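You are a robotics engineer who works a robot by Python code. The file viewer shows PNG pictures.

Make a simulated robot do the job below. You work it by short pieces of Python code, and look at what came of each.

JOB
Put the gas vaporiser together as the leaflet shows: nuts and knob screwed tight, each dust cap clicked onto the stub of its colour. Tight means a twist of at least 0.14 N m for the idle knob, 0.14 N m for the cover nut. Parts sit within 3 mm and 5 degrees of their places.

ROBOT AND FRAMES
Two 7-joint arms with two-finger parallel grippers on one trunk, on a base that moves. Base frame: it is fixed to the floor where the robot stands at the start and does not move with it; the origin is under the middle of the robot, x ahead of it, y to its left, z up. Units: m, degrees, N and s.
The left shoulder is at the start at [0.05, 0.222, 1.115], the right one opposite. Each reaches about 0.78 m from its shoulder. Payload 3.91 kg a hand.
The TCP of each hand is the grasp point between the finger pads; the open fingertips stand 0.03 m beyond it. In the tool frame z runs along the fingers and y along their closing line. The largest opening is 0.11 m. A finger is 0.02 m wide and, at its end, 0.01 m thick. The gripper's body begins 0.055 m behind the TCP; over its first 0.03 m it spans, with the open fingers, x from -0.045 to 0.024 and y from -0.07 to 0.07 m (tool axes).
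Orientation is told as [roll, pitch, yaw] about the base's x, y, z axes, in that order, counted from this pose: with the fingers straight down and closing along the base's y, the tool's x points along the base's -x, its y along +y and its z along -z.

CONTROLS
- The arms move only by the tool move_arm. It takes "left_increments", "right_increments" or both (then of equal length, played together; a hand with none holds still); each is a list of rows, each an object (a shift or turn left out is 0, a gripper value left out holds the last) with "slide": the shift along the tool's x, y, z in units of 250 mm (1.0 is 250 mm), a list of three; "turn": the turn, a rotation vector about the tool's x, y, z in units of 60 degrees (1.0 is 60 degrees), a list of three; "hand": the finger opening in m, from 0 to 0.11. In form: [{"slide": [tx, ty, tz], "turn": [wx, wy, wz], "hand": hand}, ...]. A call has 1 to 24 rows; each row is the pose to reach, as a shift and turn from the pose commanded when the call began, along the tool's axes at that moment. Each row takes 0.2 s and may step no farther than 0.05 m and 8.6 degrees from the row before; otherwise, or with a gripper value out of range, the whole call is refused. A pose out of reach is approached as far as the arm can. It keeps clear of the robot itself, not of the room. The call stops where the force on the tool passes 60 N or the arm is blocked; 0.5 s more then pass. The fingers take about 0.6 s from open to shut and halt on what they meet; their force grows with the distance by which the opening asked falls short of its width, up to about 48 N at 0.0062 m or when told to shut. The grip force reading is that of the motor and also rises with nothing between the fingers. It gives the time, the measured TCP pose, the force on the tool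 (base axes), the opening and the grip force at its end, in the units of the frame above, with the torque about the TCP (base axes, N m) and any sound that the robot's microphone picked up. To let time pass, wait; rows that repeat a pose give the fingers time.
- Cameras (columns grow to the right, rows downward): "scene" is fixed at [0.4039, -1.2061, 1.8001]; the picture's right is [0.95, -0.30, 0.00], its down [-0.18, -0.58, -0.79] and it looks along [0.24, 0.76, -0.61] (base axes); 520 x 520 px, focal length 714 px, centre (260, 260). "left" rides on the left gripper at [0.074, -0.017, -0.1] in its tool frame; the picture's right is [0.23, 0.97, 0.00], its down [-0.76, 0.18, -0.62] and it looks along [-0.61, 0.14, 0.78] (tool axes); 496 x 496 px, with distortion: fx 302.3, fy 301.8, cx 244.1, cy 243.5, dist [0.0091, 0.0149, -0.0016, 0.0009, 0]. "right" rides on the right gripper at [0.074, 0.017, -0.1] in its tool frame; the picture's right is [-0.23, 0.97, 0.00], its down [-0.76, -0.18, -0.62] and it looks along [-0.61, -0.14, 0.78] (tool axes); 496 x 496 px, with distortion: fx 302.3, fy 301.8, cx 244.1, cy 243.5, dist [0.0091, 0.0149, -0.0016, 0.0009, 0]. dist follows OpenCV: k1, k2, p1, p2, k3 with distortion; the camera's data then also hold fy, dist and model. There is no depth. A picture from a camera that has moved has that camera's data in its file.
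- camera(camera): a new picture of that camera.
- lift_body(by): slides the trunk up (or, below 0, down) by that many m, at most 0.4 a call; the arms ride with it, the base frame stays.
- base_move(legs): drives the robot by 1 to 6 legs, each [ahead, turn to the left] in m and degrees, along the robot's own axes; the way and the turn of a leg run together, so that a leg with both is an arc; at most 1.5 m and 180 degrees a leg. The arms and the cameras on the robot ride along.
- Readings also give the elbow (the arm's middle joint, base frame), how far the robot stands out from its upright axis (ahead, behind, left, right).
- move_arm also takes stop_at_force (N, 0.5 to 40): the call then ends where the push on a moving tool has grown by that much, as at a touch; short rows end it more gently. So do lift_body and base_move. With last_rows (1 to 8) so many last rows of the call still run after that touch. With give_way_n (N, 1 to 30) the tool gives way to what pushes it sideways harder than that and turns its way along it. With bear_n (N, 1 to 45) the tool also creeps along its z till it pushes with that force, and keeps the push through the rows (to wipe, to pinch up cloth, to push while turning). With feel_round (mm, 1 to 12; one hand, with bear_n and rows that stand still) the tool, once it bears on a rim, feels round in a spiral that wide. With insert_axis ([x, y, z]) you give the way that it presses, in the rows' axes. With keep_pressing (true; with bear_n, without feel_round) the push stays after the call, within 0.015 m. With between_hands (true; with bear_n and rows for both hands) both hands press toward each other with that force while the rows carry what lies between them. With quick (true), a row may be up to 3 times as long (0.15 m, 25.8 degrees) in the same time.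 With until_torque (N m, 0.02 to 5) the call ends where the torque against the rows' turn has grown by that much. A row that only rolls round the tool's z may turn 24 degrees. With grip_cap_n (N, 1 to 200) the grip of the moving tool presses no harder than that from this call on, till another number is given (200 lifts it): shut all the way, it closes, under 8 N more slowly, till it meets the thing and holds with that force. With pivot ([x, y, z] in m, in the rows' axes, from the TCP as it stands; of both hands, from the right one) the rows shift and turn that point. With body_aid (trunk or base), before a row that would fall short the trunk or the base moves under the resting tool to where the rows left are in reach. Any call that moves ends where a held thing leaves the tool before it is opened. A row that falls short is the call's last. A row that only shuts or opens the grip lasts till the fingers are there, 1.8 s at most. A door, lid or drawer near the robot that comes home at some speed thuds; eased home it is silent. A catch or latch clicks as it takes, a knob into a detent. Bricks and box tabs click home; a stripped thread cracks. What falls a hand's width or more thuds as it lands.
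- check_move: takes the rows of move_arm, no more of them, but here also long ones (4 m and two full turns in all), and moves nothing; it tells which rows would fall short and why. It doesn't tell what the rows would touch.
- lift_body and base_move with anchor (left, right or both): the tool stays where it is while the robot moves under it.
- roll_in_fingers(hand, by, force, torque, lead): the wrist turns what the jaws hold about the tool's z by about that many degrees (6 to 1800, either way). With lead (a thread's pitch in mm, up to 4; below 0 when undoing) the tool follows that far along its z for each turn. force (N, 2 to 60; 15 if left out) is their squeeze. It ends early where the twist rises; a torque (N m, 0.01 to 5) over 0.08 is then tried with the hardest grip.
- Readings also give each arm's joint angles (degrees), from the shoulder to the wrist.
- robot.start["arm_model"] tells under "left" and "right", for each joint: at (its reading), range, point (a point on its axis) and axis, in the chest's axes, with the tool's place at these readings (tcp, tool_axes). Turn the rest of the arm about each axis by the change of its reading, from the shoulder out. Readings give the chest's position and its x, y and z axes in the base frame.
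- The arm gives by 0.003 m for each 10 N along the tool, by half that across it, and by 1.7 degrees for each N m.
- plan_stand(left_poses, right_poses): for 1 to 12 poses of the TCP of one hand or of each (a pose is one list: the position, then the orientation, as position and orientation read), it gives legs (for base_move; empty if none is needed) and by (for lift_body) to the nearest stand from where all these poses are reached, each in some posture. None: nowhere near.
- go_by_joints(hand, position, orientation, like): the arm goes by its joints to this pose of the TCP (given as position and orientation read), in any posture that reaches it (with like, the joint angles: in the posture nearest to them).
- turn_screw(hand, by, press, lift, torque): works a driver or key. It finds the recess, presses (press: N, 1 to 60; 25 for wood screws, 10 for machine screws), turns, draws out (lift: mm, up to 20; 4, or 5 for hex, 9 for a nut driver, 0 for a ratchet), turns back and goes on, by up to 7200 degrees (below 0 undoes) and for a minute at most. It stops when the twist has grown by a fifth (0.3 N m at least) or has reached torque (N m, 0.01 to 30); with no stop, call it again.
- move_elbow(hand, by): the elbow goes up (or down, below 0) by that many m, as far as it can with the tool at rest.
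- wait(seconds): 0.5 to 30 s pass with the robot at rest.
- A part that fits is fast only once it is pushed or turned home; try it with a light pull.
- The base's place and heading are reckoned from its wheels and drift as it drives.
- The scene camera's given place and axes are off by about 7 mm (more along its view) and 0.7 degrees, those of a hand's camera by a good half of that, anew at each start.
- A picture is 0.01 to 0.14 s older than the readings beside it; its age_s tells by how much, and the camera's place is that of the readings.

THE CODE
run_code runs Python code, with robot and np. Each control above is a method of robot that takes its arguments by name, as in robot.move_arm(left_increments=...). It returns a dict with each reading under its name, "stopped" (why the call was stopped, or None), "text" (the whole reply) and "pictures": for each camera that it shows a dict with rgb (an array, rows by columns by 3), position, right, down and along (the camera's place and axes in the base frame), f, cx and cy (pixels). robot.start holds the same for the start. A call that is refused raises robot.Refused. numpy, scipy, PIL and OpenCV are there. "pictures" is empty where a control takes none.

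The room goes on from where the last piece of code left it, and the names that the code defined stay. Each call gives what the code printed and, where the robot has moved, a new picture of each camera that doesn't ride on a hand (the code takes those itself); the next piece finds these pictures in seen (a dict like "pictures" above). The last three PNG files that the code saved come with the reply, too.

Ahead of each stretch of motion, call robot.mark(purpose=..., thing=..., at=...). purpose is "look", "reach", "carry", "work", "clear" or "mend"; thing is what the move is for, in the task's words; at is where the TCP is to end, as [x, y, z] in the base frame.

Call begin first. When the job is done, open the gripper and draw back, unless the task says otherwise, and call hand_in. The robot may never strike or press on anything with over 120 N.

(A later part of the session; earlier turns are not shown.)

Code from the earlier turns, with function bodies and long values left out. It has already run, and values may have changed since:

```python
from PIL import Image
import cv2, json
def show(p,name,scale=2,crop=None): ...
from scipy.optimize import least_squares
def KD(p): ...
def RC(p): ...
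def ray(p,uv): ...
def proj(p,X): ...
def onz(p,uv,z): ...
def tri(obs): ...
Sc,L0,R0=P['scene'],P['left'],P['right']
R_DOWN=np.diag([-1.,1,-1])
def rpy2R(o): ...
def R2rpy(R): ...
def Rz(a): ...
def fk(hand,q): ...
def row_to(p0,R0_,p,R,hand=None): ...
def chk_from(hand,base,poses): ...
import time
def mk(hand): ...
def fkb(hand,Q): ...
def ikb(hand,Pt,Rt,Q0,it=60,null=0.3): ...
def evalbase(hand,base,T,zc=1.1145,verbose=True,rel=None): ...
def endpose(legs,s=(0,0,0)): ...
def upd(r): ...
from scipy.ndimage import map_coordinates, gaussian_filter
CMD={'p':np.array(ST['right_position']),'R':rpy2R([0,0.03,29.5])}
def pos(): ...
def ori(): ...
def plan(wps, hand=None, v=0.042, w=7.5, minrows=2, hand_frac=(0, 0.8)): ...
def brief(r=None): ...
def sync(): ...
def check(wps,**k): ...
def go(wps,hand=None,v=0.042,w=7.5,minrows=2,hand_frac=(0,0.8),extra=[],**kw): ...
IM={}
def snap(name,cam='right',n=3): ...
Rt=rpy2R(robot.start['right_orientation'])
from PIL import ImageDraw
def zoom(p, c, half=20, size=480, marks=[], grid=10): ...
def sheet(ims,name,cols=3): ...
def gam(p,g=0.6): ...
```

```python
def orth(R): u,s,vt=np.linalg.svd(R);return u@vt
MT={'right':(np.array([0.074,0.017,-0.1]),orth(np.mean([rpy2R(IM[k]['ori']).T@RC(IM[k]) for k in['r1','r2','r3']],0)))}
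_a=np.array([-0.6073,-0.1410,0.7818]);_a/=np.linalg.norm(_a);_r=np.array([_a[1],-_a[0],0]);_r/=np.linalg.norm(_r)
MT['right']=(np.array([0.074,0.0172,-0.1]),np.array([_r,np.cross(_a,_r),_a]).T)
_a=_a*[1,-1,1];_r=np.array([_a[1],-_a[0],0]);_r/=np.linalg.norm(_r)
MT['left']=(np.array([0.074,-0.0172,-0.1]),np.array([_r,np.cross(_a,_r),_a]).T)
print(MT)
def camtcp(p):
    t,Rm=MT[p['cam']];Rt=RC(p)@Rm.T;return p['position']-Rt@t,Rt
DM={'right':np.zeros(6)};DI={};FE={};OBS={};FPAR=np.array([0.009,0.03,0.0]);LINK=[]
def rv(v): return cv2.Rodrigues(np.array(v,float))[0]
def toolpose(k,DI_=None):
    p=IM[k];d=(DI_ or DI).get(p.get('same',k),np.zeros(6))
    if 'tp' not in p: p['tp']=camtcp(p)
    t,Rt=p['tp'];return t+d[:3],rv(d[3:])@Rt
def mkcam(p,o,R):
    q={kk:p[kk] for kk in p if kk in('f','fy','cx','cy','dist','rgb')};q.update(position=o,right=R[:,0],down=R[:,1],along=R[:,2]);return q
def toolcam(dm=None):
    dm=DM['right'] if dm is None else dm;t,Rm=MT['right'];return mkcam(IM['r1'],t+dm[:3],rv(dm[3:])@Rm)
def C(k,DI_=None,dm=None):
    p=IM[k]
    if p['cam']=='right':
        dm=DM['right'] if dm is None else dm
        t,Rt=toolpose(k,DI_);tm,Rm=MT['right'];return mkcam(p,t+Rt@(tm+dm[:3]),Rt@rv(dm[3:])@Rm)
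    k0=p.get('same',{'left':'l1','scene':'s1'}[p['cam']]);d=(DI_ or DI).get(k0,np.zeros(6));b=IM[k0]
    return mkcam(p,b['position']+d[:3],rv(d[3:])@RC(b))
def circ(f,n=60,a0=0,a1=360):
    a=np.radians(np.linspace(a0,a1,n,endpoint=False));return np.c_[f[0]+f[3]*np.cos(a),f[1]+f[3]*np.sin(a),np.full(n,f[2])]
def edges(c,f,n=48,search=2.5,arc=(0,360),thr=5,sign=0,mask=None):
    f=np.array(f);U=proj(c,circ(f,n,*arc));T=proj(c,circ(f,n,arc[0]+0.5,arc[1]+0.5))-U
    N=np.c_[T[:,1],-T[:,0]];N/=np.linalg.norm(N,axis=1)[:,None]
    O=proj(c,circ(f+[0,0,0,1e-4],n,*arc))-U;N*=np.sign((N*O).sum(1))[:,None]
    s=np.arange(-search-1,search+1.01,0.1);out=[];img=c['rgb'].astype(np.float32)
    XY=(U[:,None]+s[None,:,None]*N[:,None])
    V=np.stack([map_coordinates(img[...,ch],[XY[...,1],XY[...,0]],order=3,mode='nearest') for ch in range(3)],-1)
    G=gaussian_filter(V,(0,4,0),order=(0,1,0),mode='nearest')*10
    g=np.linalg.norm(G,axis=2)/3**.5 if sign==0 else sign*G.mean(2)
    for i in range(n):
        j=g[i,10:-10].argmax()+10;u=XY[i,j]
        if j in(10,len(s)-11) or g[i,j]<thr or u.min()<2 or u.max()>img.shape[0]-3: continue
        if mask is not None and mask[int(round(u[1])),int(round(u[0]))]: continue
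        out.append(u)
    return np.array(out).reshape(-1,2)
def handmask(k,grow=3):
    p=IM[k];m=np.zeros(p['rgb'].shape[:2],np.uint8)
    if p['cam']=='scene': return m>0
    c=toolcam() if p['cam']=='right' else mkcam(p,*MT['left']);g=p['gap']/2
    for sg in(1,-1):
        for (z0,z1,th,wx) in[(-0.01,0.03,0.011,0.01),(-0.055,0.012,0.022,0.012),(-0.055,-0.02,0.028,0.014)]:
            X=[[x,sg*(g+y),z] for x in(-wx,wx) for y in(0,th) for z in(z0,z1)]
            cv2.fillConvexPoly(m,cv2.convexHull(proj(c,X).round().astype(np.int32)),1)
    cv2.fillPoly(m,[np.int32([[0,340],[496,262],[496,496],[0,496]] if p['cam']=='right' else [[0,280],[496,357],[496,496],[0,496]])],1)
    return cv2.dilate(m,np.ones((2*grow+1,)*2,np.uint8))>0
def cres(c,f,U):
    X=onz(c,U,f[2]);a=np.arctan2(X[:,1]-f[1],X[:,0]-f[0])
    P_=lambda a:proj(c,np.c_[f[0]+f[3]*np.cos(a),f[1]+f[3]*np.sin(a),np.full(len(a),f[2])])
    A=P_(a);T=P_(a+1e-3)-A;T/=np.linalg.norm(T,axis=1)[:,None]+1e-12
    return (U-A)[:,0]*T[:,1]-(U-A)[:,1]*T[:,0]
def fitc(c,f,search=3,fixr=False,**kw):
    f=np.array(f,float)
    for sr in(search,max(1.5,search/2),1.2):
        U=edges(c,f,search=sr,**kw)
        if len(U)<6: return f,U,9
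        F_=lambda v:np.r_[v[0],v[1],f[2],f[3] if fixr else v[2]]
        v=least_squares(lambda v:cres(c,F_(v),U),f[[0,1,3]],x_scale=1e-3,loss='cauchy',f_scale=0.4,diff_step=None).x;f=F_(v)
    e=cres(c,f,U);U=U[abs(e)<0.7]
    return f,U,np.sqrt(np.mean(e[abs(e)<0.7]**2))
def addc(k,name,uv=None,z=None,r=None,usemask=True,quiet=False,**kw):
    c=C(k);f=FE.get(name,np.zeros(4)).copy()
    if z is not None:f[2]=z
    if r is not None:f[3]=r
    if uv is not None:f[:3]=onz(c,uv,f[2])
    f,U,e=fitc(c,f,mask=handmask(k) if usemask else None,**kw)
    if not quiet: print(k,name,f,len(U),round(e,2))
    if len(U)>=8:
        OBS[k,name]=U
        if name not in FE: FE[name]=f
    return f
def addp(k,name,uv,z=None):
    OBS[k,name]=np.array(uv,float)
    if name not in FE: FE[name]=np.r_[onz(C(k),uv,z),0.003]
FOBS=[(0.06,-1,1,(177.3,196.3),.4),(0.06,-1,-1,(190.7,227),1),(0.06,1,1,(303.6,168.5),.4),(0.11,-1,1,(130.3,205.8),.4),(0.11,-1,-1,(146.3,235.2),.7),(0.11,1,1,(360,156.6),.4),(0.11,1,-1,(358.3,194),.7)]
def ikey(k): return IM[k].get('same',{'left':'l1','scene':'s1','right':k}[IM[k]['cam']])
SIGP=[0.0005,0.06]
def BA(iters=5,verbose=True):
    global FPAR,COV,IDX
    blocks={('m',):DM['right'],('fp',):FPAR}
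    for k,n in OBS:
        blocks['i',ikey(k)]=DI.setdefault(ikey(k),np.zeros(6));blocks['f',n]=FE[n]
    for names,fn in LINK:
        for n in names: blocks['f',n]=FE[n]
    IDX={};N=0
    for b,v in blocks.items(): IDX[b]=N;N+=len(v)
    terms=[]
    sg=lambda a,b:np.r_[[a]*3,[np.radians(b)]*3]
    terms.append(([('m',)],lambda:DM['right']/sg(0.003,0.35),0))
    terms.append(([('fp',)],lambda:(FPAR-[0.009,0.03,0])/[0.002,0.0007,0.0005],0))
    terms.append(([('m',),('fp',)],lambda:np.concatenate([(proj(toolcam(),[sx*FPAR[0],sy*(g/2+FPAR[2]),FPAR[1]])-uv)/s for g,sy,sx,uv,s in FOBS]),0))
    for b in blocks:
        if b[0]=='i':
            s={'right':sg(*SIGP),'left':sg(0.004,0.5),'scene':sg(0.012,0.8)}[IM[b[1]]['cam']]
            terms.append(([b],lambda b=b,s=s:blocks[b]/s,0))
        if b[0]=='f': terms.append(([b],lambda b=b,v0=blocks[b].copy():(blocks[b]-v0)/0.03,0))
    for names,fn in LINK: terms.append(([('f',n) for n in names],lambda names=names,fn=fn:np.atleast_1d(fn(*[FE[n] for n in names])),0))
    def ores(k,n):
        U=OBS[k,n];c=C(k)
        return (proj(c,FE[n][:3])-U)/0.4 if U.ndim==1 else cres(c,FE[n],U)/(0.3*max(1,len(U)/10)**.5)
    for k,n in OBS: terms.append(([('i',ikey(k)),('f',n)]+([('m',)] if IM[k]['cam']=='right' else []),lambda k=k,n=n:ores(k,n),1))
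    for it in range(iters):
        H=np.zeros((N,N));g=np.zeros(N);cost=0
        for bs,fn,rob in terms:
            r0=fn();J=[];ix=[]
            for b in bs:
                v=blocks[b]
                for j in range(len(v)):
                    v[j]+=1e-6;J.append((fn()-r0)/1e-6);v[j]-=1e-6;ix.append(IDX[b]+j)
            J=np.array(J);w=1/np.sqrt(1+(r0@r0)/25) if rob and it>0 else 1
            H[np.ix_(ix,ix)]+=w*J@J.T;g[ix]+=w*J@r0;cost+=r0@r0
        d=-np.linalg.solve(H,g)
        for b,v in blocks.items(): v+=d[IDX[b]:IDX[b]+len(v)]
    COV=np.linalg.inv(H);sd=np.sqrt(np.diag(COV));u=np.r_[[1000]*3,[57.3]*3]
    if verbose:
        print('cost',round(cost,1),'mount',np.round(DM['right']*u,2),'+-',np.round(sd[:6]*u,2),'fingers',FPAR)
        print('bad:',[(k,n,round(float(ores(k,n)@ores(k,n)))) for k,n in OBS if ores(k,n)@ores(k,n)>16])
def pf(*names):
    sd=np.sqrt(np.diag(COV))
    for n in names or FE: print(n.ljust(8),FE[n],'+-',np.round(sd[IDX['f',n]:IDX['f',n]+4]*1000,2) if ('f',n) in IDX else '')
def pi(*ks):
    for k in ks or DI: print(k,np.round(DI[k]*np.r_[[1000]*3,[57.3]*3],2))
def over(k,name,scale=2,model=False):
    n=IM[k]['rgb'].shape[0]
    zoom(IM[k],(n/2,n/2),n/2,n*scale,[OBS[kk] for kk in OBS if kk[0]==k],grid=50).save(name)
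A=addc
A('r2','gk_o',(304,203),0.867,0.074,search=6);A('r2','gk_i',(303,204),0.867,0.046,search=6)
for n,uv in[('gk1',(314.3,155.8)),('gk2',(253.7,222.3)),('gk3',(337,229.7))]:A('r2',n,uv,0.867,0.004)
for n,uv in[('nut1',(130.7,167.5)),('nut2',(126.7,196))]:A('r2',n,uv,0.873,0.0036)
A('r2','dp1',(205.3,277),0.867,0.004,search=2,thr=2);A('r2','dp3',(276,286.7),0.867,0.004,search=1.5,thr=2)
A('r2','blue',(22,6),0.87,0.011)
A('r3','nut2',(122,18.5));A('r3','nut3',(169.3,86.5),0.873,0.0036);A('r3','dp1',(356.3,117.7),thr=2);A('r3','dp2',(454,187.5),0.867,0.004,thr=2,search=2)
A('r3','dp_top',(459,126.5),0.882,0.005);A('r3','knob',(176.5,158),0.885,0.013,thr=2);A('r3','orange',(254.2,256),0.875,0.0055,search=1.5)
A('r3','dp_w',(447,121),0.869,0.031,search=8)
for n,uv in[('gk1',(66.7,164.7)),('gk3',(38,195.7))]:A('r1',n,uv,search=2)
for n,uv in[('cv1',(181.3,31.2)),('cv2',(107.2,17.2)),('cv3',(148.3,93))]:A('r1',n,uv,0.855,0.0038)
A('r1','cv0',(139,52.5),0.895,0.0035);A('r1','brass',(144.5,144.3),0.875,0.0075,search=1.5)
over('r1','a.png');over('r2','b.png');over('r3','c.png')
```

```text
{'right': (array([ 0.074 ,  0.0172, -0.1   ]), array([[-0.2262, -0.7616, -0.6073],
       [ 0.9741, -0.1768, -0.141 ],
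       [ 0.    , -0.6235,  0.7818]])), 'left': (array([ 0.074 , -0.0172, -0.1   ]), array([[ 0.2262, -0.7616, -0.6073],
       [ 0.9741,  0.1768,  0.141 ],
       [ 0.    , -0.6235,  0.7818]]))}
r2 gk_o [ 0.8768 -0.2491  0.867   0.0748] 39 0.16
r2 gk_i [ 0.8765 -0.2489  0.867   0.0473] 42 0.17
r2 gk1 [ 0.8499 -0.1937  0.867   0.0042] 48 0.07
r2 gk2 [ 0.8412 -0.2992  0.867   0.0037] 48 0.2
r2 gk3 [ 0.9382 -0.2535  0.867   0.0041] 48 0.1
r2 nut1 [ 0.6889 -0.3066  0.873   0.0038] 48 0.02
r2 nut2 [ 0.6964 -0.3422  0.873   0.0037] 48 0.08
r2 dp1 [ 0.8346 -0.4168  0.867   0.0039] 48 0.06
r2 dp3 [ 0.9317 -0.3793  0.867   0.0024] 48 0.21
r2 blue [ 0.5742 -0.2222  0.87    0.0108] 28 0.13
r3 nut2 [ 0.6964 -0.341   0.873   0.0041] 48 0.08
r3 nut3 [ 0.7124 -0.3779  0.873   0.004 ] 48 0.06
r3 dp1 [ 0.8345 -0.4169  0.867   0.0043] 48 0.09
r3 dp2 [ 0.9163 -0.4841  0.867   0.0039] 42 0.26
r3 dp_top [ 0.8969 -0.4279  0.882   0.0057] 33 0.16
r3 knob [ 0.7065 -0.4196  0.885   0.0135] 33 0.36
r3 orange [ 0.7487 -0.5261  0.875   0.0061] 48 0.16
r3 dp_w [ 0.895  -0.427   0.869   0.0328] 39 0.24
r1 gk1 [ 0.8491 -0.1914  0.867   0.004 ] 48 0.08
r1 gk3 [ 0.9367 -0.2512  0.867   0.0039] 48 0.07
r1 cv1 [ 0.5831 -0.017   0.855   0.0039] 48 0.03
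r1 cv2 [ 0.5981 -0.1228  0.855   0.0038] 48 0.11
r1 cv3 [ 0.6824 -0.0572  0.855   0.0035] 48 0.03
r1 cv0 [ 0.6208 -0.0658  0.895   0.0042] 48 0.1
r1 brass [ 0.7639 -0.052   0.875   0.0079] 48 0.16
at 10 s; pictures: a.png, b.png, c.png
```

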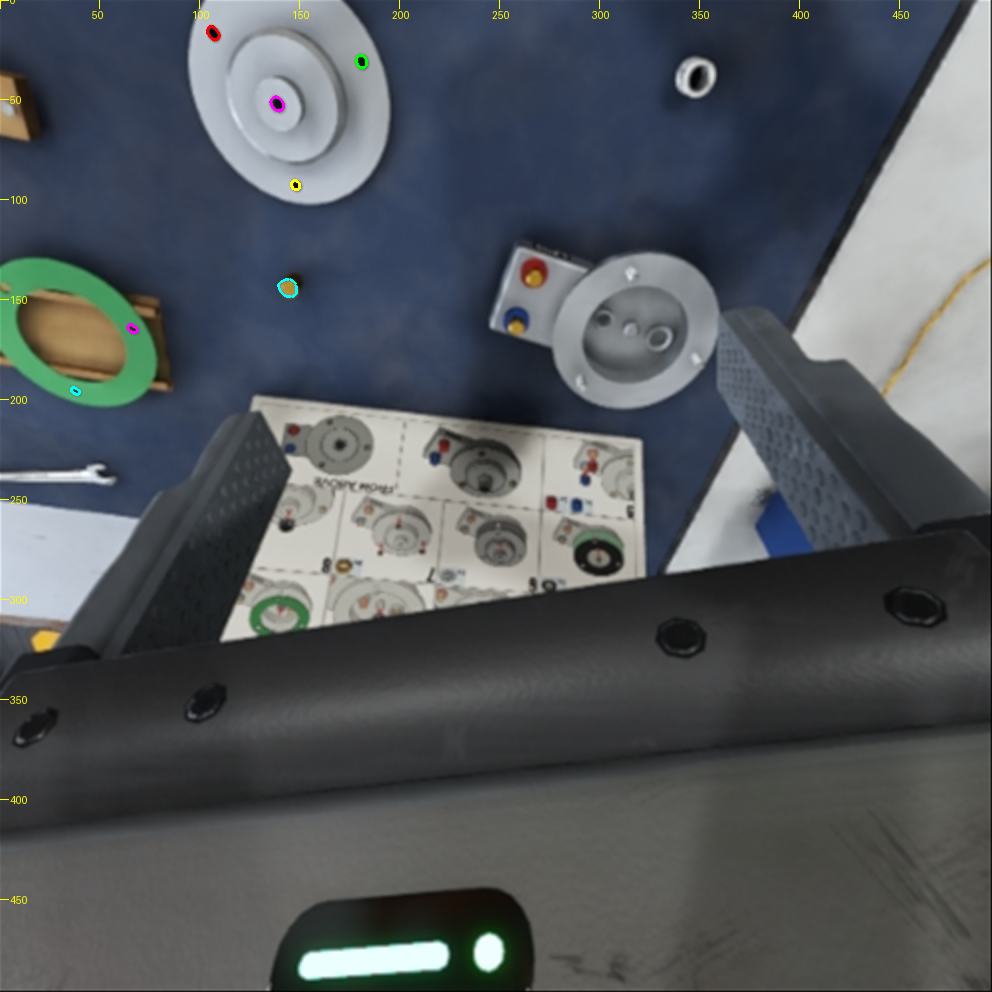

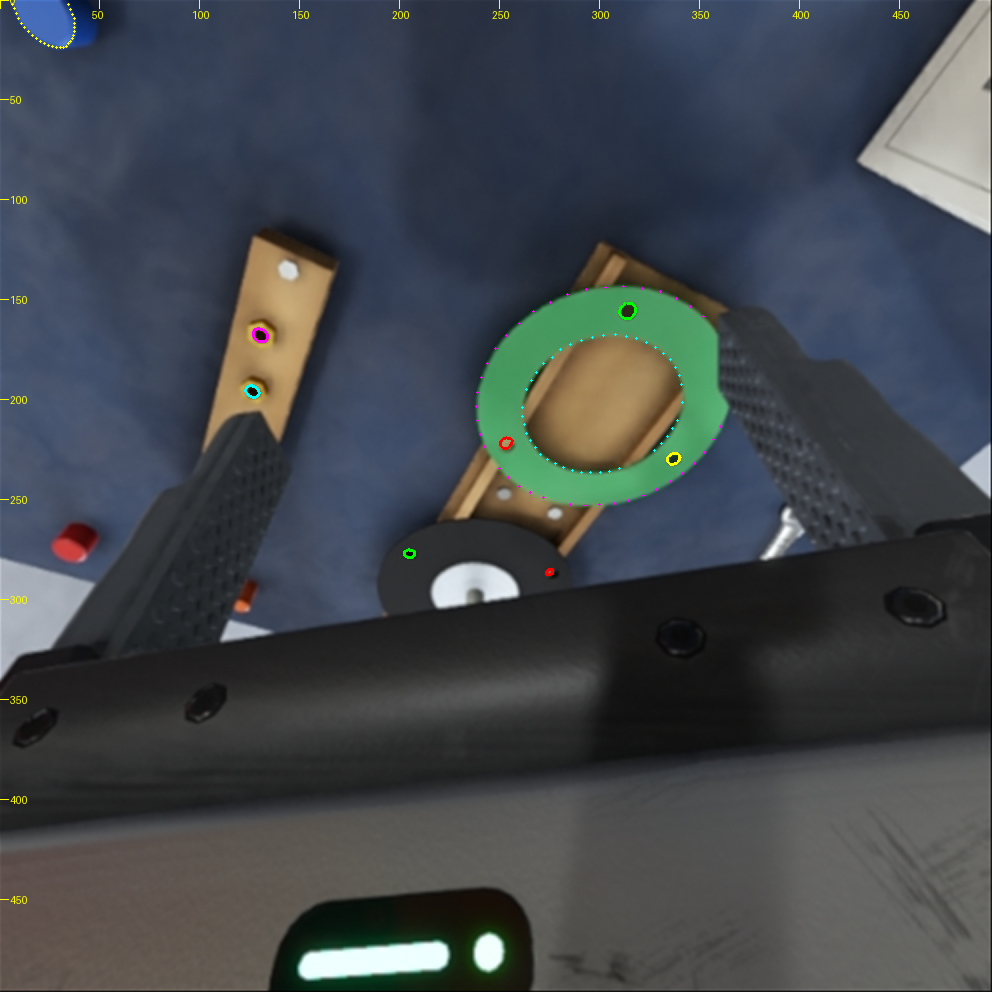

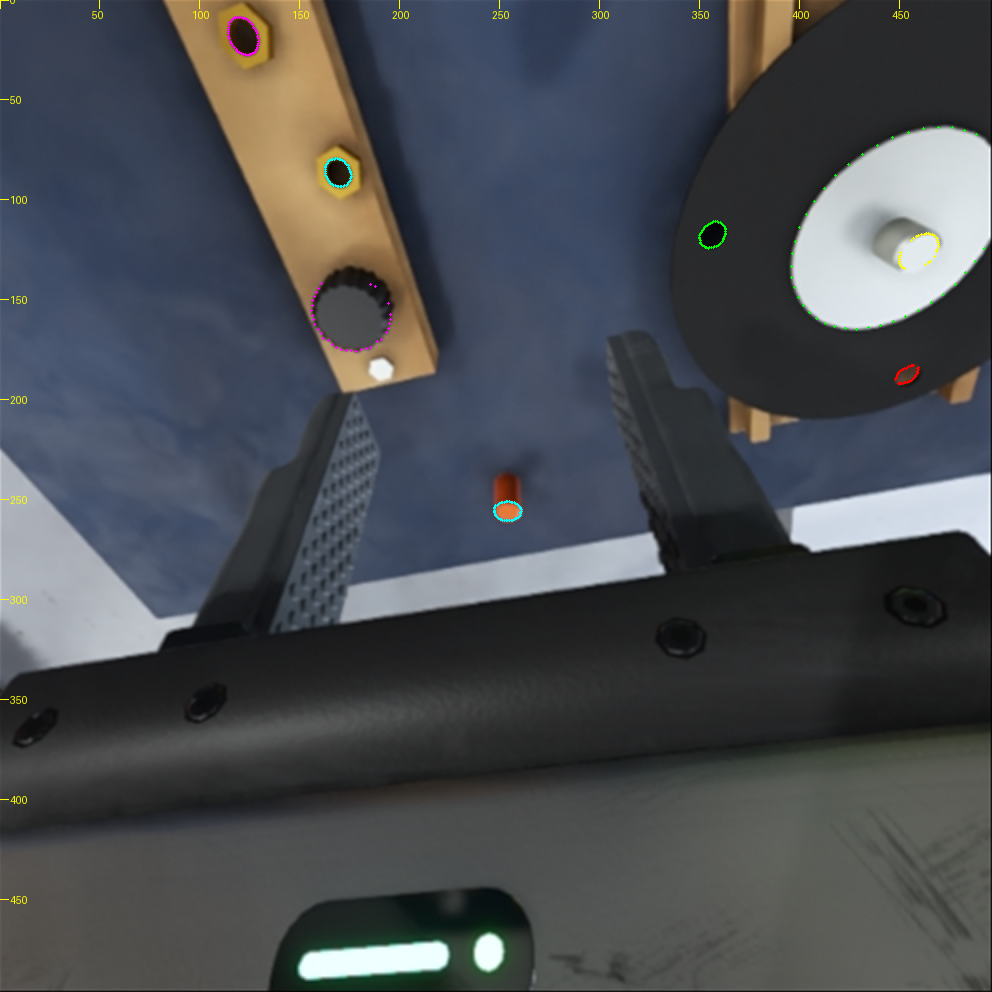

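```python
del OBS['r2','dp3'];del OBS['r3','knob']
A('r1','gk_o',search=3);A('r1','gk_i',search=3)
A('r1','cv_o',(147,44),0.855,0.075,search=5)
A('r1','bd_o',(318,166),0.897,0.075,search=4);A('r1','bd_i',(318,167),0.897,0.047,search=3)
A('r1','seatB',(329.7,169.3),0.876,0.008,search=1.2,sign=1)
A('r1','colR',(267,136),0.883,0.0125,search=1.5);A('r1','colB',(258.3,160.5),0.883,0.0125,search=1.5)
A('l1','bd_o',(94,151),0.897,0.075,search=5);A('l1','bd_i',(93,151),0.897,0.047,search=4)
A('l1','colR',(29.5,83),search=2);A('l1','colB',(18,108.5),search=2)
A('r3','dp_o',(447,121),0.867,0.075,search=6,thr=3);A('r2','dp_o',search=3,thr=3);A('r2','dp_w',search=3)
A('s1','gk_o',(340.3,308.5),search=4);A('s1','gk_i',(340.3,308.5),search=3)
for n,uv in[('gk1',(316.6,293.2)),('gk2',(333.7,328.7)),('gk3',(369.3,303)),('cv1',(168.2,271.2)),('cv2',(186.8,300.8)),('cv3',(218.3,273.4)),('dp1',(355,372.3))]: addp('s1',n,uv)
A('s1','cv_o',(191.2,282),search=3);A('s1','dp_o',(389.3,369),search=3,thr=3);A('s1','dp_w',(389.2,368),search=2)
A('s1','bd_i',(195.2,183),search=2);A('s1','orange',(334.8,428.8),search=1);A('s1','blue',(185.7,331.7),search=1)
addp('s1','nut1',(257.6,345.6));addp('s1','nut2',(267.6,358));addp('s1','nut3',(283,370.2))
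same_xy=lambda a,b:(a[:2]-b[:2])/0.0001
same_xyz=lambda a,b:(a[:3]-b[:3])/0.0002
def three(c,a,b,d): return np.r_[((a+b+d)/3-c)[:2]/0.0002,(np.array([a[2],b[2],d[2]])-c[2])/0.0004]
LINK[:]=[(('gk_o','gk_i'),same_xyz),(('bd_o','bd_i'),same_xy),(('dp_o','dp_w'),same_xy),(('dp_o','dp_top'),same_xy),(('cv_o','cv0'),same_xy)]
t=time.time();BA();print(time.time()-t);pf();pi()
over('s1','a.png');over('l1','b.png')
```

```text
r1 gk_o [ 0.8756 -0.2465  0.867   0.0748] 37 0.17
r1 gk_i [ 0.8754 -0.2464  0.867   0.0473] 40 0.21
r1 cv_o [ 0.6213 -0.0656  0.855   0.0751] 37 0.08
r1 bd_o [0.7115 0.2579 0.897  0.0745] 42 0.13
r1 bd_i [0.7113 0.2577 0.897  0.0471] 48 0.1
r1 seatB [0.714  0.2875 0.876  0.008 ] 48 0.14
r1 colR [0.6866 0.1533 0.883  0.0127] 45 0.32
r1 colB [0.7314 0.1519 0.883  0.0124] 40 0.28
l1 bd_o [0.7106 0.26   0.897  0.0751] 32 0.18
l1 bd_i [0.7107 0.2599 0.897  0.0478] 24 0.07
l1 colR [0.6854 0.1531 0.883  0.0132] 38 0.37
l1 colB [0.7311 0.1522 0.883  0.0127] 34 0.26
r3 dp_o [ 0.8949 -0.4268  0.867   0.0746] 13 0.23
r2 dp_o [ 0.896  -0.4271  0.867   0.0748] 20 0.29
r2 dp_w [ 0.8949 -0.4263  0.869   0.0329] 26 0.09
s1 gk_o [ 0.8712 -0.2451  0.867   0.0753] 46 0.2
s1 gk_i [ 0.8717 -0.2451  0.867   0.0468] 43 0.26
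s1 cv_o [ 0.613  -0.0621  0.855   0.0753] 46 0.14
s1 dp_o [ 0.892  -0.4234  0.867   0.0749] 44 0.27
s1 dp_w [ 0.8919 -0.4231  0.869   0.0335] 48 0.17
s1 bd_i [0.6995 0.2539 0.897  0.0468] 47 0.19
s1 orange [ 0.7459 -0.5251  0.875   0.0063] 48 0.14
s1 blue [ 0.5658 -0.2224  0.87    0.0113] 48 0.19
cost 262.2 mount [-0.22  0.94  0.07  0.15  0.06  0.08] +- [0.49 0.25 0.9  0.07 0.1  0.09] fingers [0.0095 0.0298 0.0006]
bad: [('r2', 'dp_o', 26), ('s1', 'gk_i', 20)]
0.5601861476898193
gk_o     [ 0.8774 -0.2493  0.8652  0.0752] +- [0.58 0.63 1.28 0.18]
gk_i     [ 0.8774 -0.2492  0.8651  0.0474] +- [0.58 0.63 1.28 0.14]
gk1      [ 0.8503 -0.1934  0.8659  0.0042] +- [0.63 0.6  1.43 0.09]
gk2      [ 0.842  -0.2999  0.8645  0.0037] +- [0.58 0.74 1.41 0.14]
gk3      [ 0.9387 -0.2537  0.8656  0.004 ] +- [0.84 0.76 1.46 0.11]
nut1     [ 0.6887 -0.3061  0.8727  0.0038] +- [0.42 0.68 1.35 0.11]
nut2     [ 0.6963 -0.3414  0.8731  0.0041] +- [0.42 0.55 1.18 0.05]
dp1      [ 0.8348 -0.4177  0.8656  0.0043] +- [0.52 0.77 1.3  0.06]
dp3      [ 0.9317 -0.3793  0.867   0.0024] +- 
blue     [ 0.5727 -0.222   0.8672  0.0111] +- [0.52 0.54 1.25 0.12]
nut3     [ 0.7122 -0.3784  0.8723  0.0041] +- [0.48 0.62 1.45 0.06]
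dp2      [ 0.9161 -0.4845  0.8666  0.0039] +- [14.86 14.   22.    0.39]
dp_top   [ 0.8957 -0.4277  0.8833  0.0057] +- [0.6  0.83 1.22 0.06]
knob     [ 0.7065 -0.4196  0.885   0.0135] +- 
orange   [ 0.7484 -0.5281  0.8731  0.0062] +- [0.55 0.9  1.22 0.09]
dp_w     [ 0.8957 -0.4279  0.8671  0.0331] +- [0.6  0.83 1.25 0.11]
cv1      [ 0.5831 -0.0177  0.8563  0.0039] +- [0.6  0.53 1.67 0.13]
cv2      [ 0.598  -0.1235  0.8562  0.0038] +- [0.5  0.57 1.52 0.12]
cv3      [ 0.6822 -0.058   0.8563  0.0035] +- [0.64 0.51 1.59 0.15]
cv0      [ 0.6209 -0.0665  0.8957  0.0042] +- [0.53 0.48 1.54 0.13]
brass    [ 0.764  -0.053   0.8753  0.0079] +- [12.09  5.86 26.83  0.43]
cv_o     [ 0.621  -0.0664  0.8562  0.0751] +- [0.53 0.48 1.34 0.18]
bd_o     [0.7133 0.2587 0.8922 0.075 ] +- [1.08 0.93 1.96 0.29]
bd_i     [0.7133 0.2586 0.892  0.0475] +- [1.08 0.93 1.9  0.19]
seatB    [0.7142 0.2865 0.8756 0.008 ] +- [ 9.45 10.95 26.31  0.44]
colR     [0.6873 0.1527 0.8808 0.013 ] +- [0.99 0.67 2.23 0.12]
colB     [0.7332 0.1516 0.8794 0.0126] +- [1.11 0.67 2.23 0.13]
dp_o     [ 0.8957 -0.4278  0.8651  0.0751] +- [0.59 0.83 1.26 0.2 ]
r2 [ 0.06  0.51 -0.06  0.   -0.01 -0.05]
r3 [-0.31 -0.42  0.06 -0.    0.03  0.05]
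r1 [ 0.17 -0.06  0.08 -0.02 -0.    0.04]
l1 [ 5.06 -1.66 -4.02 -0.1   0.29  0.24]
s1 [-5.44 -0.19 -5.44  0.15 -0.03 -0.69]
at 10 s; pictures: a.png, b.png
```

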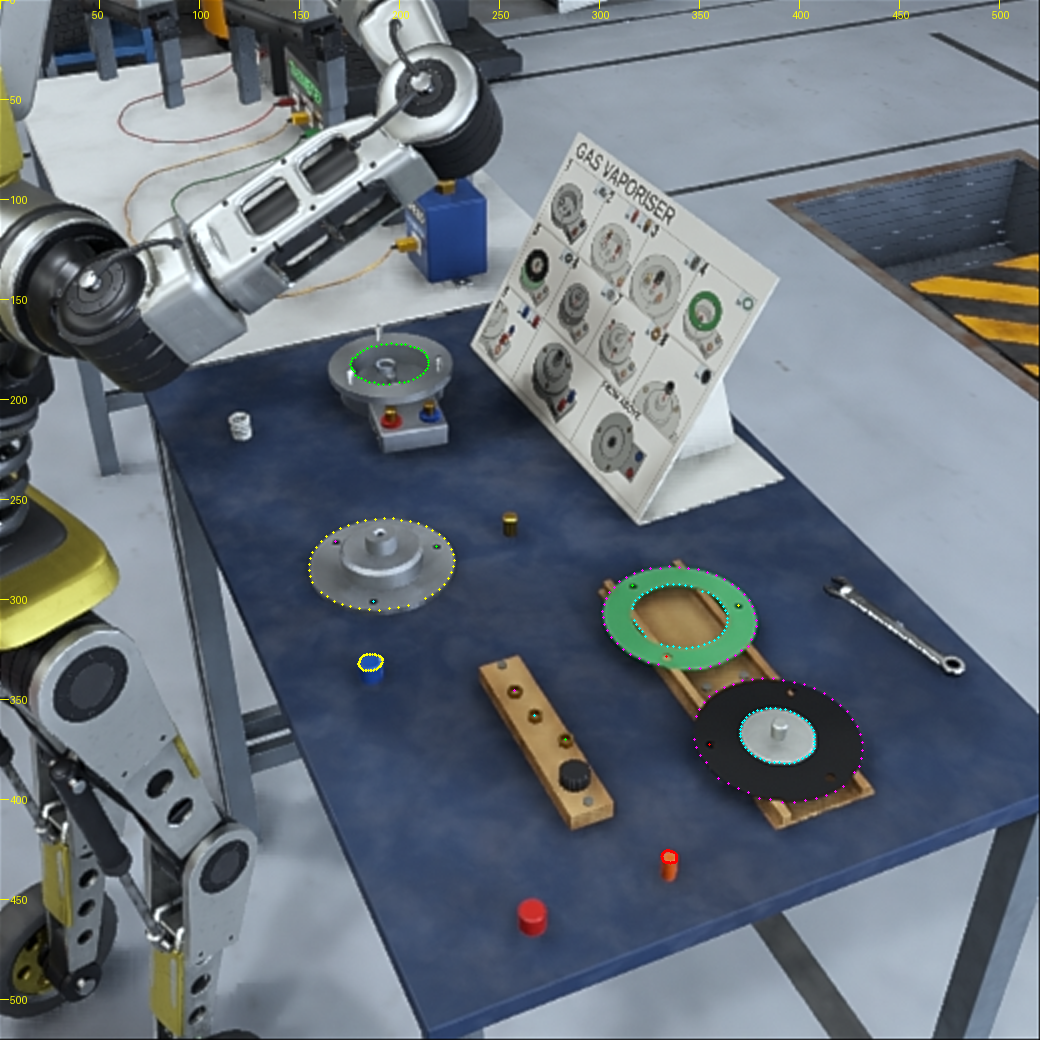

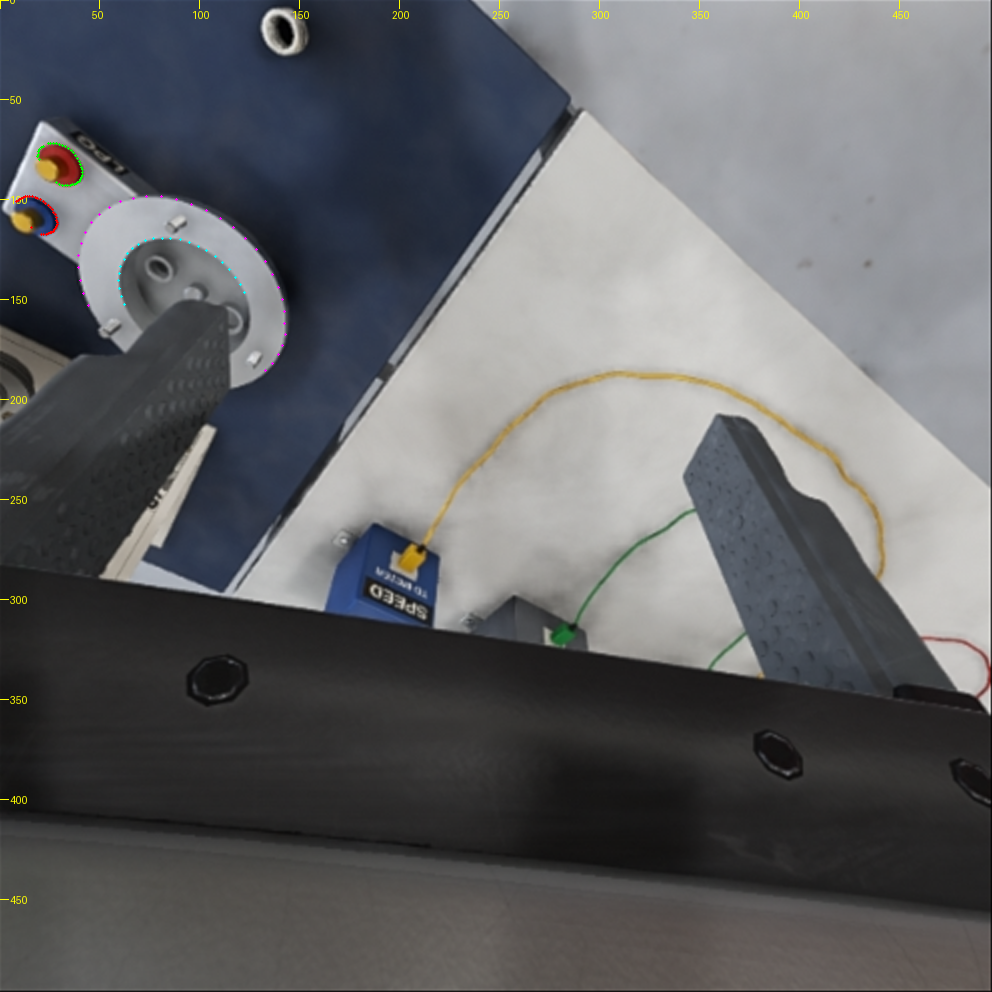

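```python
def here(k):
    t,Rt=toolpose(k);t0,R0_=camtcp(IM[k])
    print(k,'est',t,np.round(R2rpy(Rt),2),'cam-cmd mm',np.round((t0-CMD['p'])*1000,1),'est-cmd',np.round((t-CMD['p'])*1000,1),'rot',np.round(R2rpy(Rt)-R2rpy(CMD['R']),2))
    return t,Rt
t,Rt=here('r3');print(toolpose('r2')[0],R2rpy(toolpose('r2')[1]),toolpose('r1')[0],R2rpy(toolpose('r1')[1]))
CMD['p']=t.copy()
r=go([[0.750,-0.50,0.95,-91],[0.7484,-0.528,0.918,-92]],hand=0.03)
show(snap('r4'),'right.png');here('r4')
A('r4','orange',search=4)
```

```text
r3 est [ 0.7547 -0.4184  0.9879] [  0.04   0.18 -85.2 ] cam-cmd mm [-0.   2.1 -2.2] est-cmd [-0.3  1.6 -2.1] rot [ 0.04  0.18 -0.2 ]
[ 0.7581 -0.189   1.0776] [  0.3189  -0.0266 -45.0443] [0.5956 0.0843 1.3117] [ 0.0972  0.0812 29.4435]
t 11.5 pos [0.7493, -0.5289, 0.9199] ori [0.1, 0.2, -92.0] F [0.3, 0.0, 0.2] M [0.0, 0.01, 0.0] gap 0.0301 gf 0.2 
  q [111.7, 111.0, -122.6, 64.4, -91.6, 75.6, -102.8] elbow [0.4836, -0.4413, 1.1837] chest [0.2615, 0.0154, 1.2241] meas-cmd mm [ 0.9 -0.9  1.9]
  stopped: None ["right joints allow a turn about the tool's z of: [270.0, -70.0]"]
r4 est [ 0.7485 -0.5287  0.9194] [  0.05   0.1  -92.05] cam-cmd mm [ 0.1 -0.7  1.4] est-cmd [ 0.1 -0.7  1.4] rot [ 0.05  0.1  -0.05]
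r4 orange [ 0.7488 -0.5281  0.8731  0.006 ] 45 0.18
at 12 s; pictures: scene, right.png
```

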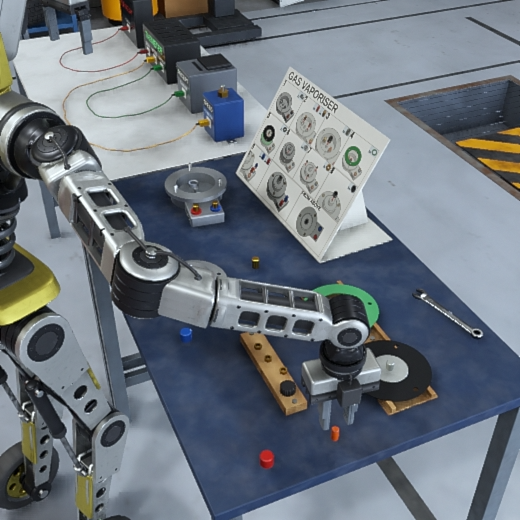

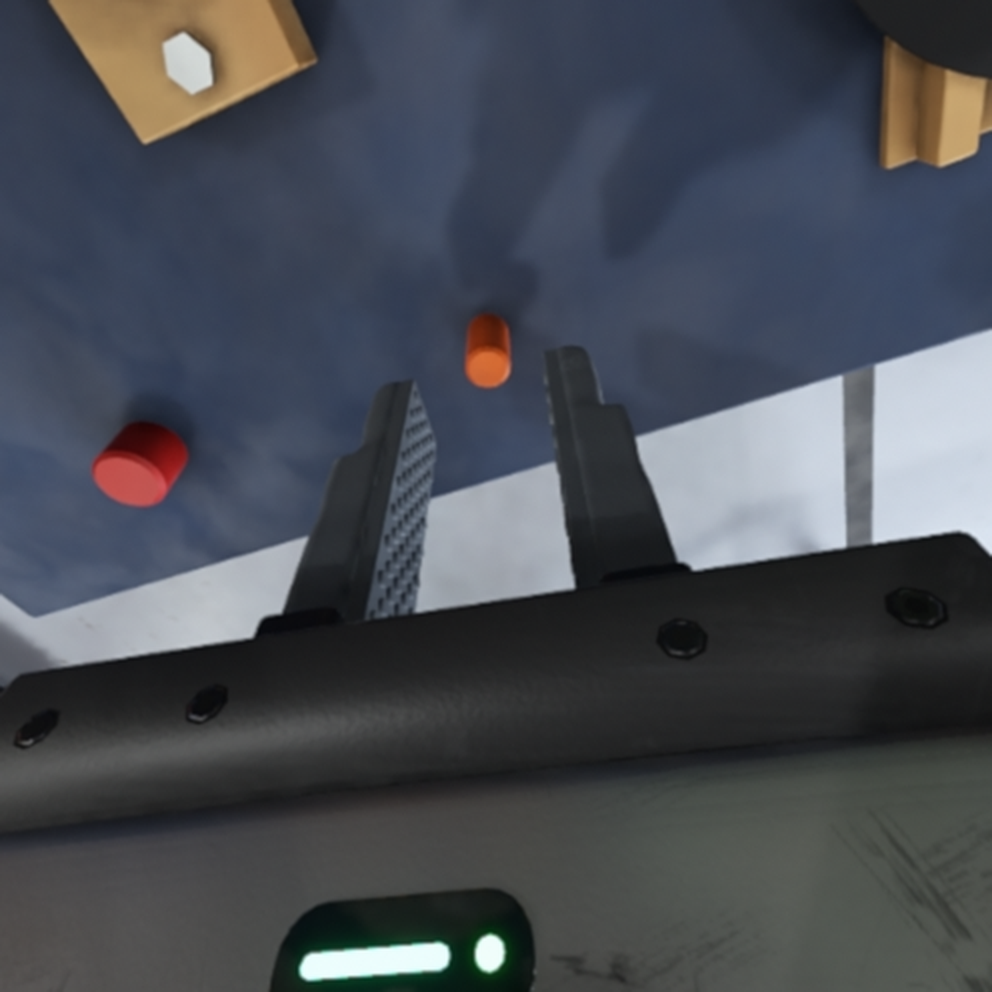

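```python
def facing(k,f,half=70,away=False):
    d=C(k)['position']-np.array(f[:3]);a=np.degrees(np.arctan2(d[1],d[0]))+(180 if away else 0);return (a-half,a+half)
FE['orange_b']=FE['orange'].copy();FE['orange_b'][2]=0.849
A('r4','orange_b',arc=facing('r4',FE['orange'],85),fixr=True);A('r3','orange_b',arc=facing('r3',FE['orange'],85),fixr=True,search=1.5)
A('r4','red',(64.5,239),0.867,0.011);A('r2','red',(35,273),search=1.5);A('s1','red',(266,455),search=1.2)
cyl=lambda a,b:(a-b)[[0,1,3]]/[0.0001,0.0001,0.0002]
LINK.append((('orange','orange_b'),cyl))
A('l1','seatO',(79.7,134),0.872,0.0065,search=1.2,sign=1);A('r1','seatO',(301.5,159.3),search=1.2,sign=1);A('s1','seatB',(192.8,182.3),search=1,sign=1)
BA();pf('orange','orange_b','red','seatO','seatB','bd_i');here('r4')
sheet([zoom(IM['l1'],(90,143),35),zoom(IM['r1'],(317,166),30),zoom(L0,(237,306),30),zoom(IM['s1'],(195,184),25),zoom(IM['r4'],(243,180),40),zoom(gam(IM['r4']),(280,190),40)],'a.png')
c=toolcam()
for uv in [(273,175),(293,174),(301,202),(311,203),(319,232),(338,282)]:
    d=ray(c,uv);print(uv,c['position']+d*(0.01-c['position'][0])/d[0]-[0,0.015,0])
```

```text
r4 orange_b [ 0.7484 -0.5293  0.849   0.0062] 48 0.14
r3 orange_b [ 0.748  -0.5301  0.849   0.0062] 40 0.21
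r4 red [ 0.6276 -0.5395  0.867   0.0111] 47 0.22
r2 red [ 0.6272 -0.5391  0.867   0.0113] 16 0.13
s1 red [ 0.6272 -0.5386  0.867   0.0112] 48 0.17
l1 seatO [0.7149 0.2291 0.872  0.007 ] 44 0.22
r1 seatO [0.7129 0.2313 0.872  0.0059] 46 0.22
s1 seatB [0.7133 0.2867 0.8756 0.0073] 48 0.17
cost 335.9 mount [-0.42  0.89  0.11  0.15  0.11  0.05] +- [0.47 0.21 0.89 0.06 0.09 0.08] fingers [0.0095 0.0298 0.0006]
bad: [('r2', 'dp_o', 28), ('s1', 'gk_i', 19), ('r1', 'seatO', 21)]
orange   [ 0.7485 -0.5284  0.8723  0.0061] +- [0.39 0.64 1.11 0.05]
orange_b [ 0.7485 -0.5284  0.851   0.0061] +- [0.39 0.64 1.18 0.11]
red      [ 0.6271 -0.5396  0.8667  0.0111] +- [0.49 0.6  1.08 0.07]
seatO    [0.7106 0.2297 0.8776 0.0065] +- [1.07 0.79 2.03 0.13]
seatB    [0.7134 0.2862 0.8761 0.0078] +- [1.07 1.   1.89 0.17]
bd_i     [0.7127 0.2584 0.8921 0.0475] +- [1.   0.84 1.75 0.18]
r4 est [ 0.7483 -0.5285  0.9195] [  0.06   0.11 -92.08] cam-cmd mm [ 0.1 -0.7  1.4] est-cmd [-0.1 -0.5  1.5] rot [ 0.06  0.11 -0.08]
(273, 175) [0.01   0.0016 0.0293]
(293, 174) [0.01   0.0104 0.0262]
(301, 202) [0.01   0.0105 0.0017]
(311, 203) [ 0.01    0.014  -0.0004]
(319, 232) [ 0.01    0.0135 -0.0188]
(338, 282) [ 0.01    0.0143 -0.042 ]
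at 12 s; pictures: a.png
```

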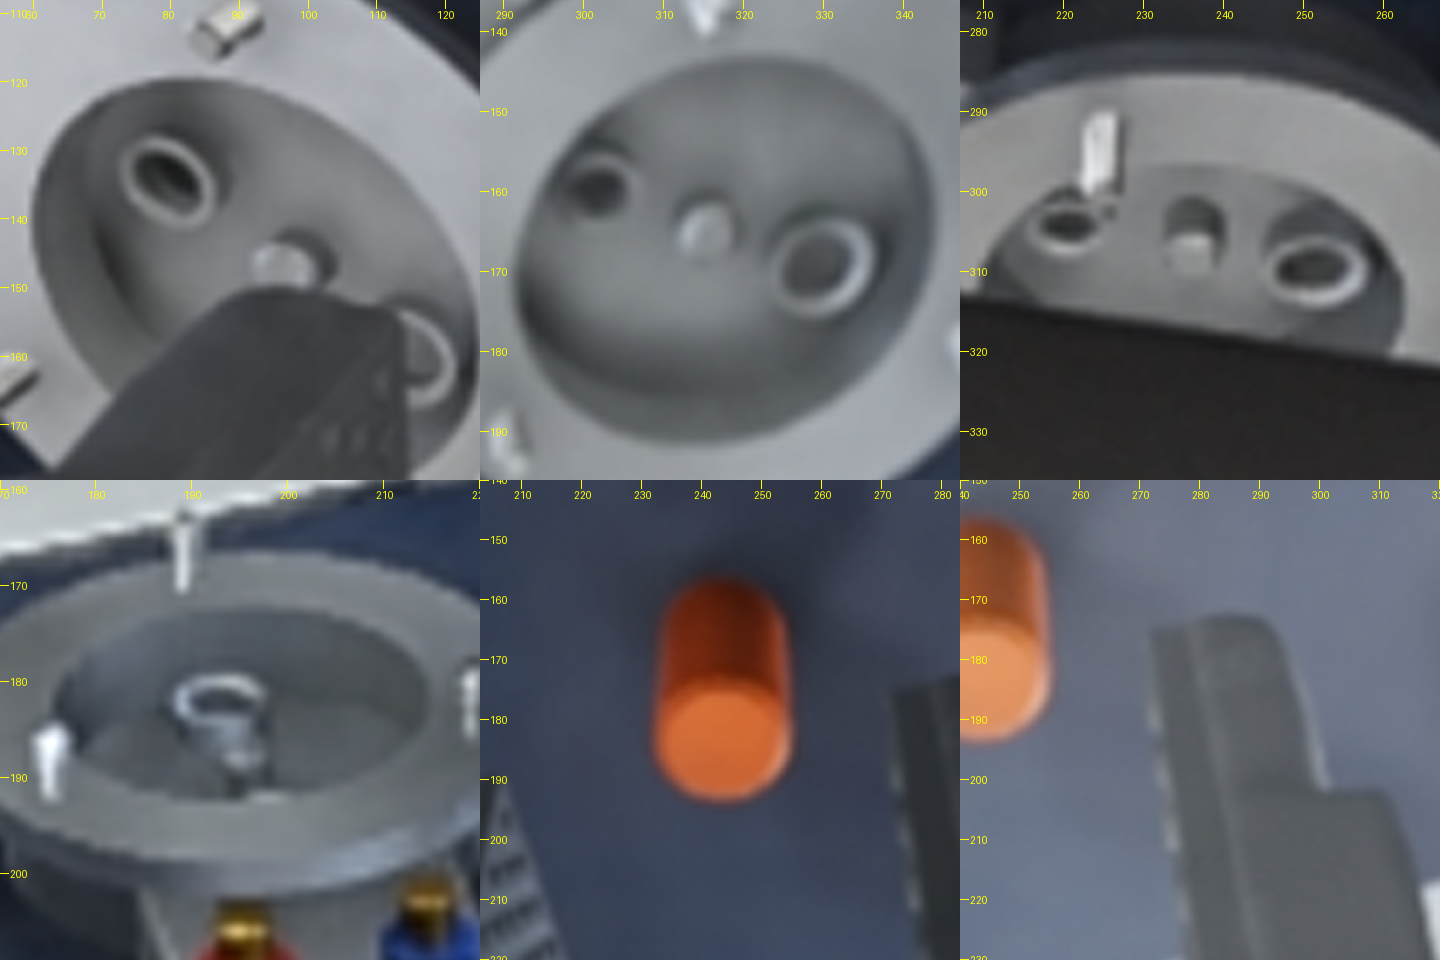

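```python
def adopt(k):
    t,Rt=here(k);CMD['p']=t.copy()
def grip(g,n=1,**kw):
    r=upd(robot.move_arm(right_increments=[{'hand':g}]*n,**kw));brief(r);return r
adopt('r4')
robot.mark(purpose='reach',thing='orange valve pin',at=[0.7485,-0.5284,0.8933])
r=go([[0.7485,-0.5284,0.8933,-92]],v=0.02,extra=[None,0.0],grip_cap_n=20)
snap('r5');here('r5')
sheet([zoom(IM['r5'],(243,200),50,700),zoom(snap('s5','scene'),(335,425),30,700)],'a.png')
```

```text
r4 est [ 0.7483 -0.5285  0.9195] [  0.06   0.11 -92.08] cam-cmd mm [ 0.1 -0.7  1.4] est-cmd [-0.1 -0.5  1.5] rot [ 0.06  0.11 -0.08]
t 13.8 pos [0.7487, -0.527, 0.8932] ori [0.1, 0.1, -92.0] F [0.0, -0.6, -0.3] M [0.02, -0.01, 0.01] gap 0.0107 gf 20.2 
  q [113.4, 109.3, -130.6, 62.0, -88.1, 70.2, -103.4] elbow [0.4915, -0.4336, 1.1801] chest [0.2616, 0.0154, 1.2241] meas-cmd mm [ 0.2  1.4 -0.1]
  stopped: None ['left_mean force: [0.28, 0.29, 0.07]', 'right_mean force: [-0.07, -0.1, 0.24]', "right joints allow a turn about the tool's z of: [270.0, -60.0]"]
r5 est [ 0.7494 -0.5274  0.8922] [  0.09  -0.01 -92.09] cam-cmd mm [ 0.9  1.  -1.1] est-cmd [ 0.9  1.  -1.1] rot [ 0.09 -0.01 -0.09]
at 14 s; pictures: scene, a.png
```

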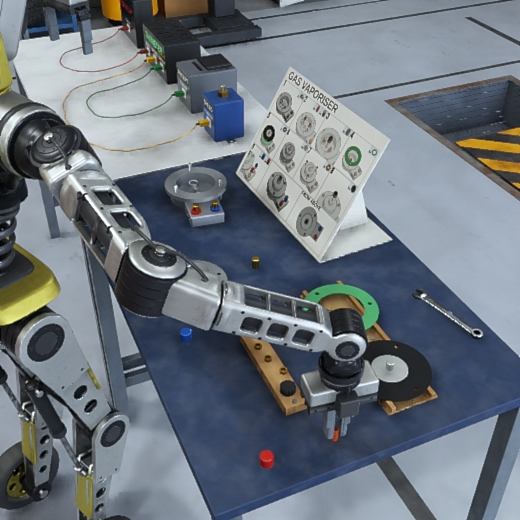

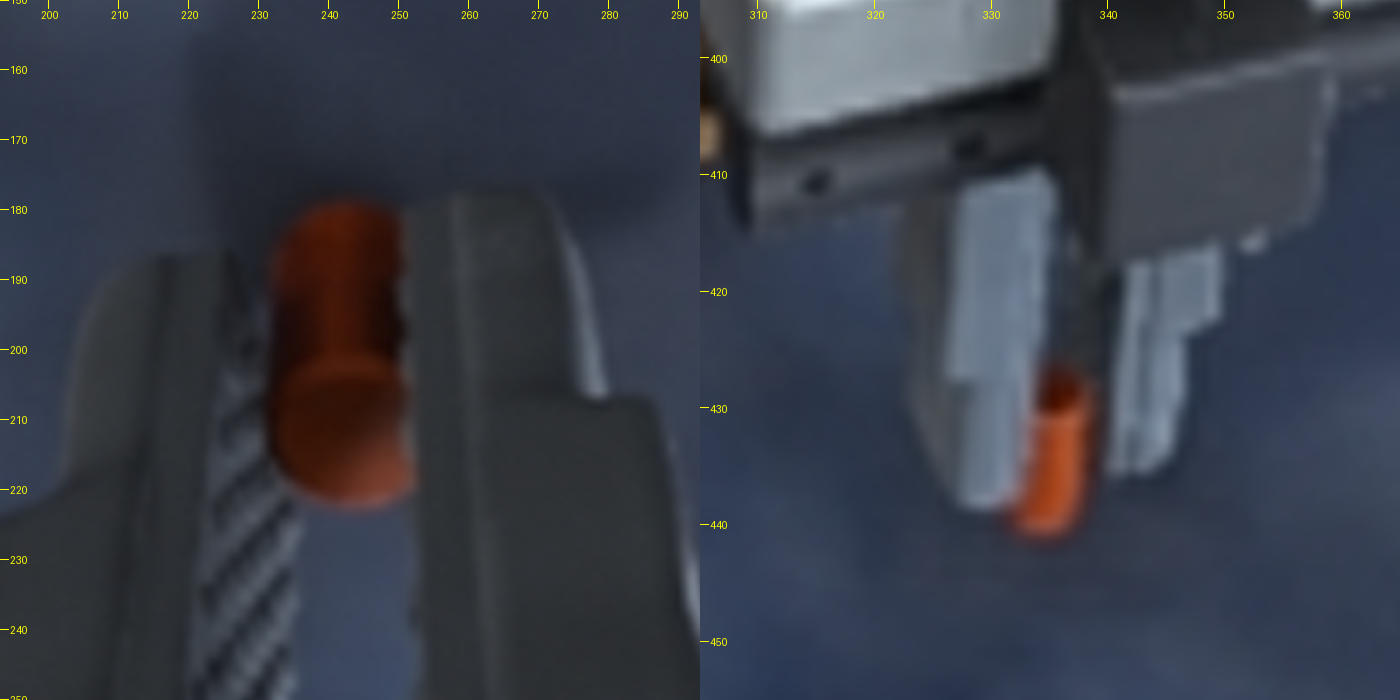

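```python
def avgpose(p):
    t,Rt=camtcp(p);return (t+p['tcp'])/2,orth(Rt+rpy2R(p['ori']))
for k,p in IM.items():
    if p['cam']=='right': p['tp']=avgpose(p)
_snap=snap
def snap(name,cam='right',n=3):
    p=_snap(name,cam,n)
    if cam=='right': p['tp']=avgpose(p);p['cmd']=CMD['p'].copy()
    return p
def HC(k):
    # camera in a frame at the TCP with z up (hand at yaw 0)
    c=toolcam();return mkcam(IM[k],R_DOWN@c['position'],R_DOWN@RC(c))
m=handmask('r5',0)
f1,U1,e=fitc(HC('r5'),[0,0,-0.0205,0.006],search=2,thr=2,mask=m,arc=(-90,90),fixr=True);print(f1,len(U1),e)
f2,U2,e=fitc(HC('r5'),[0,0,-0.042,0.006],search=2,thr=2,mask=m,arc=(110,270),fixr=True);print(f2,len(U2),e)
robot.mark(purpose='carry',thing='orange valve pin',at=[0.712,0.2305,0.91])
wp=[[0.7485,-0.522,0.925,-92],[0.755,-0.44,0.975,-92],[0.765,-0.15,1.0,-92],[0.735,0.15,1.005,-92],[0.715,0.225,1.0,-92]]
check(wp)
```

```text
[ 0.0013  0.0011 -0.0205  0.006 ] 13 0.29132864361080374
[ 0.0008 -0.0001 -0.042   0.006 ] 38 0.19970408774569434
21 every row is in reach
at 14 s; pictures: scene
```

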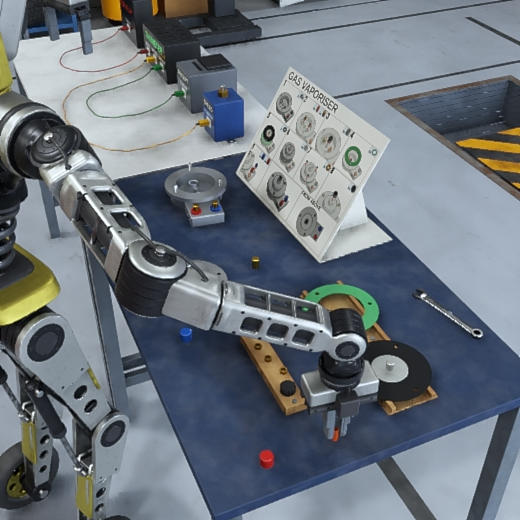

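```python
r=go(wp)
show(snap('r6'),'right.png');here('r6')
```

```text
t 18.4 pos [0.7162, 0.2271, 1.0016] ori [0.0, -0.1, -92.0] F [-0.2, 0.2, -0.4] M [-0.01, 0.01, 0.02] gap 0.0107 gf 19.9 
  q [96.4, 14.1, -106.3, 76.3, -80.3, 77.4, 1.8] elbow [0.6944, -0.0565, 1.2488] chest [0.2619, 0.0157, 1.2231] meas-cmd mm [1.2 2.1 1.6]
  stopped: None ["right joints allow a turn about the tool's z of: [170.0, -170.0]"]
r6 est [0.7163 0.2261 1.0014] [  0.06  -0.09 -92.08] cam-cmd mm [1.3 0.1 1.2] est-cmd [1.3 1.1 1.4] rot [ 0.06 -0.09 -0.08]
at 18 s; pictures: scene, right.png
```

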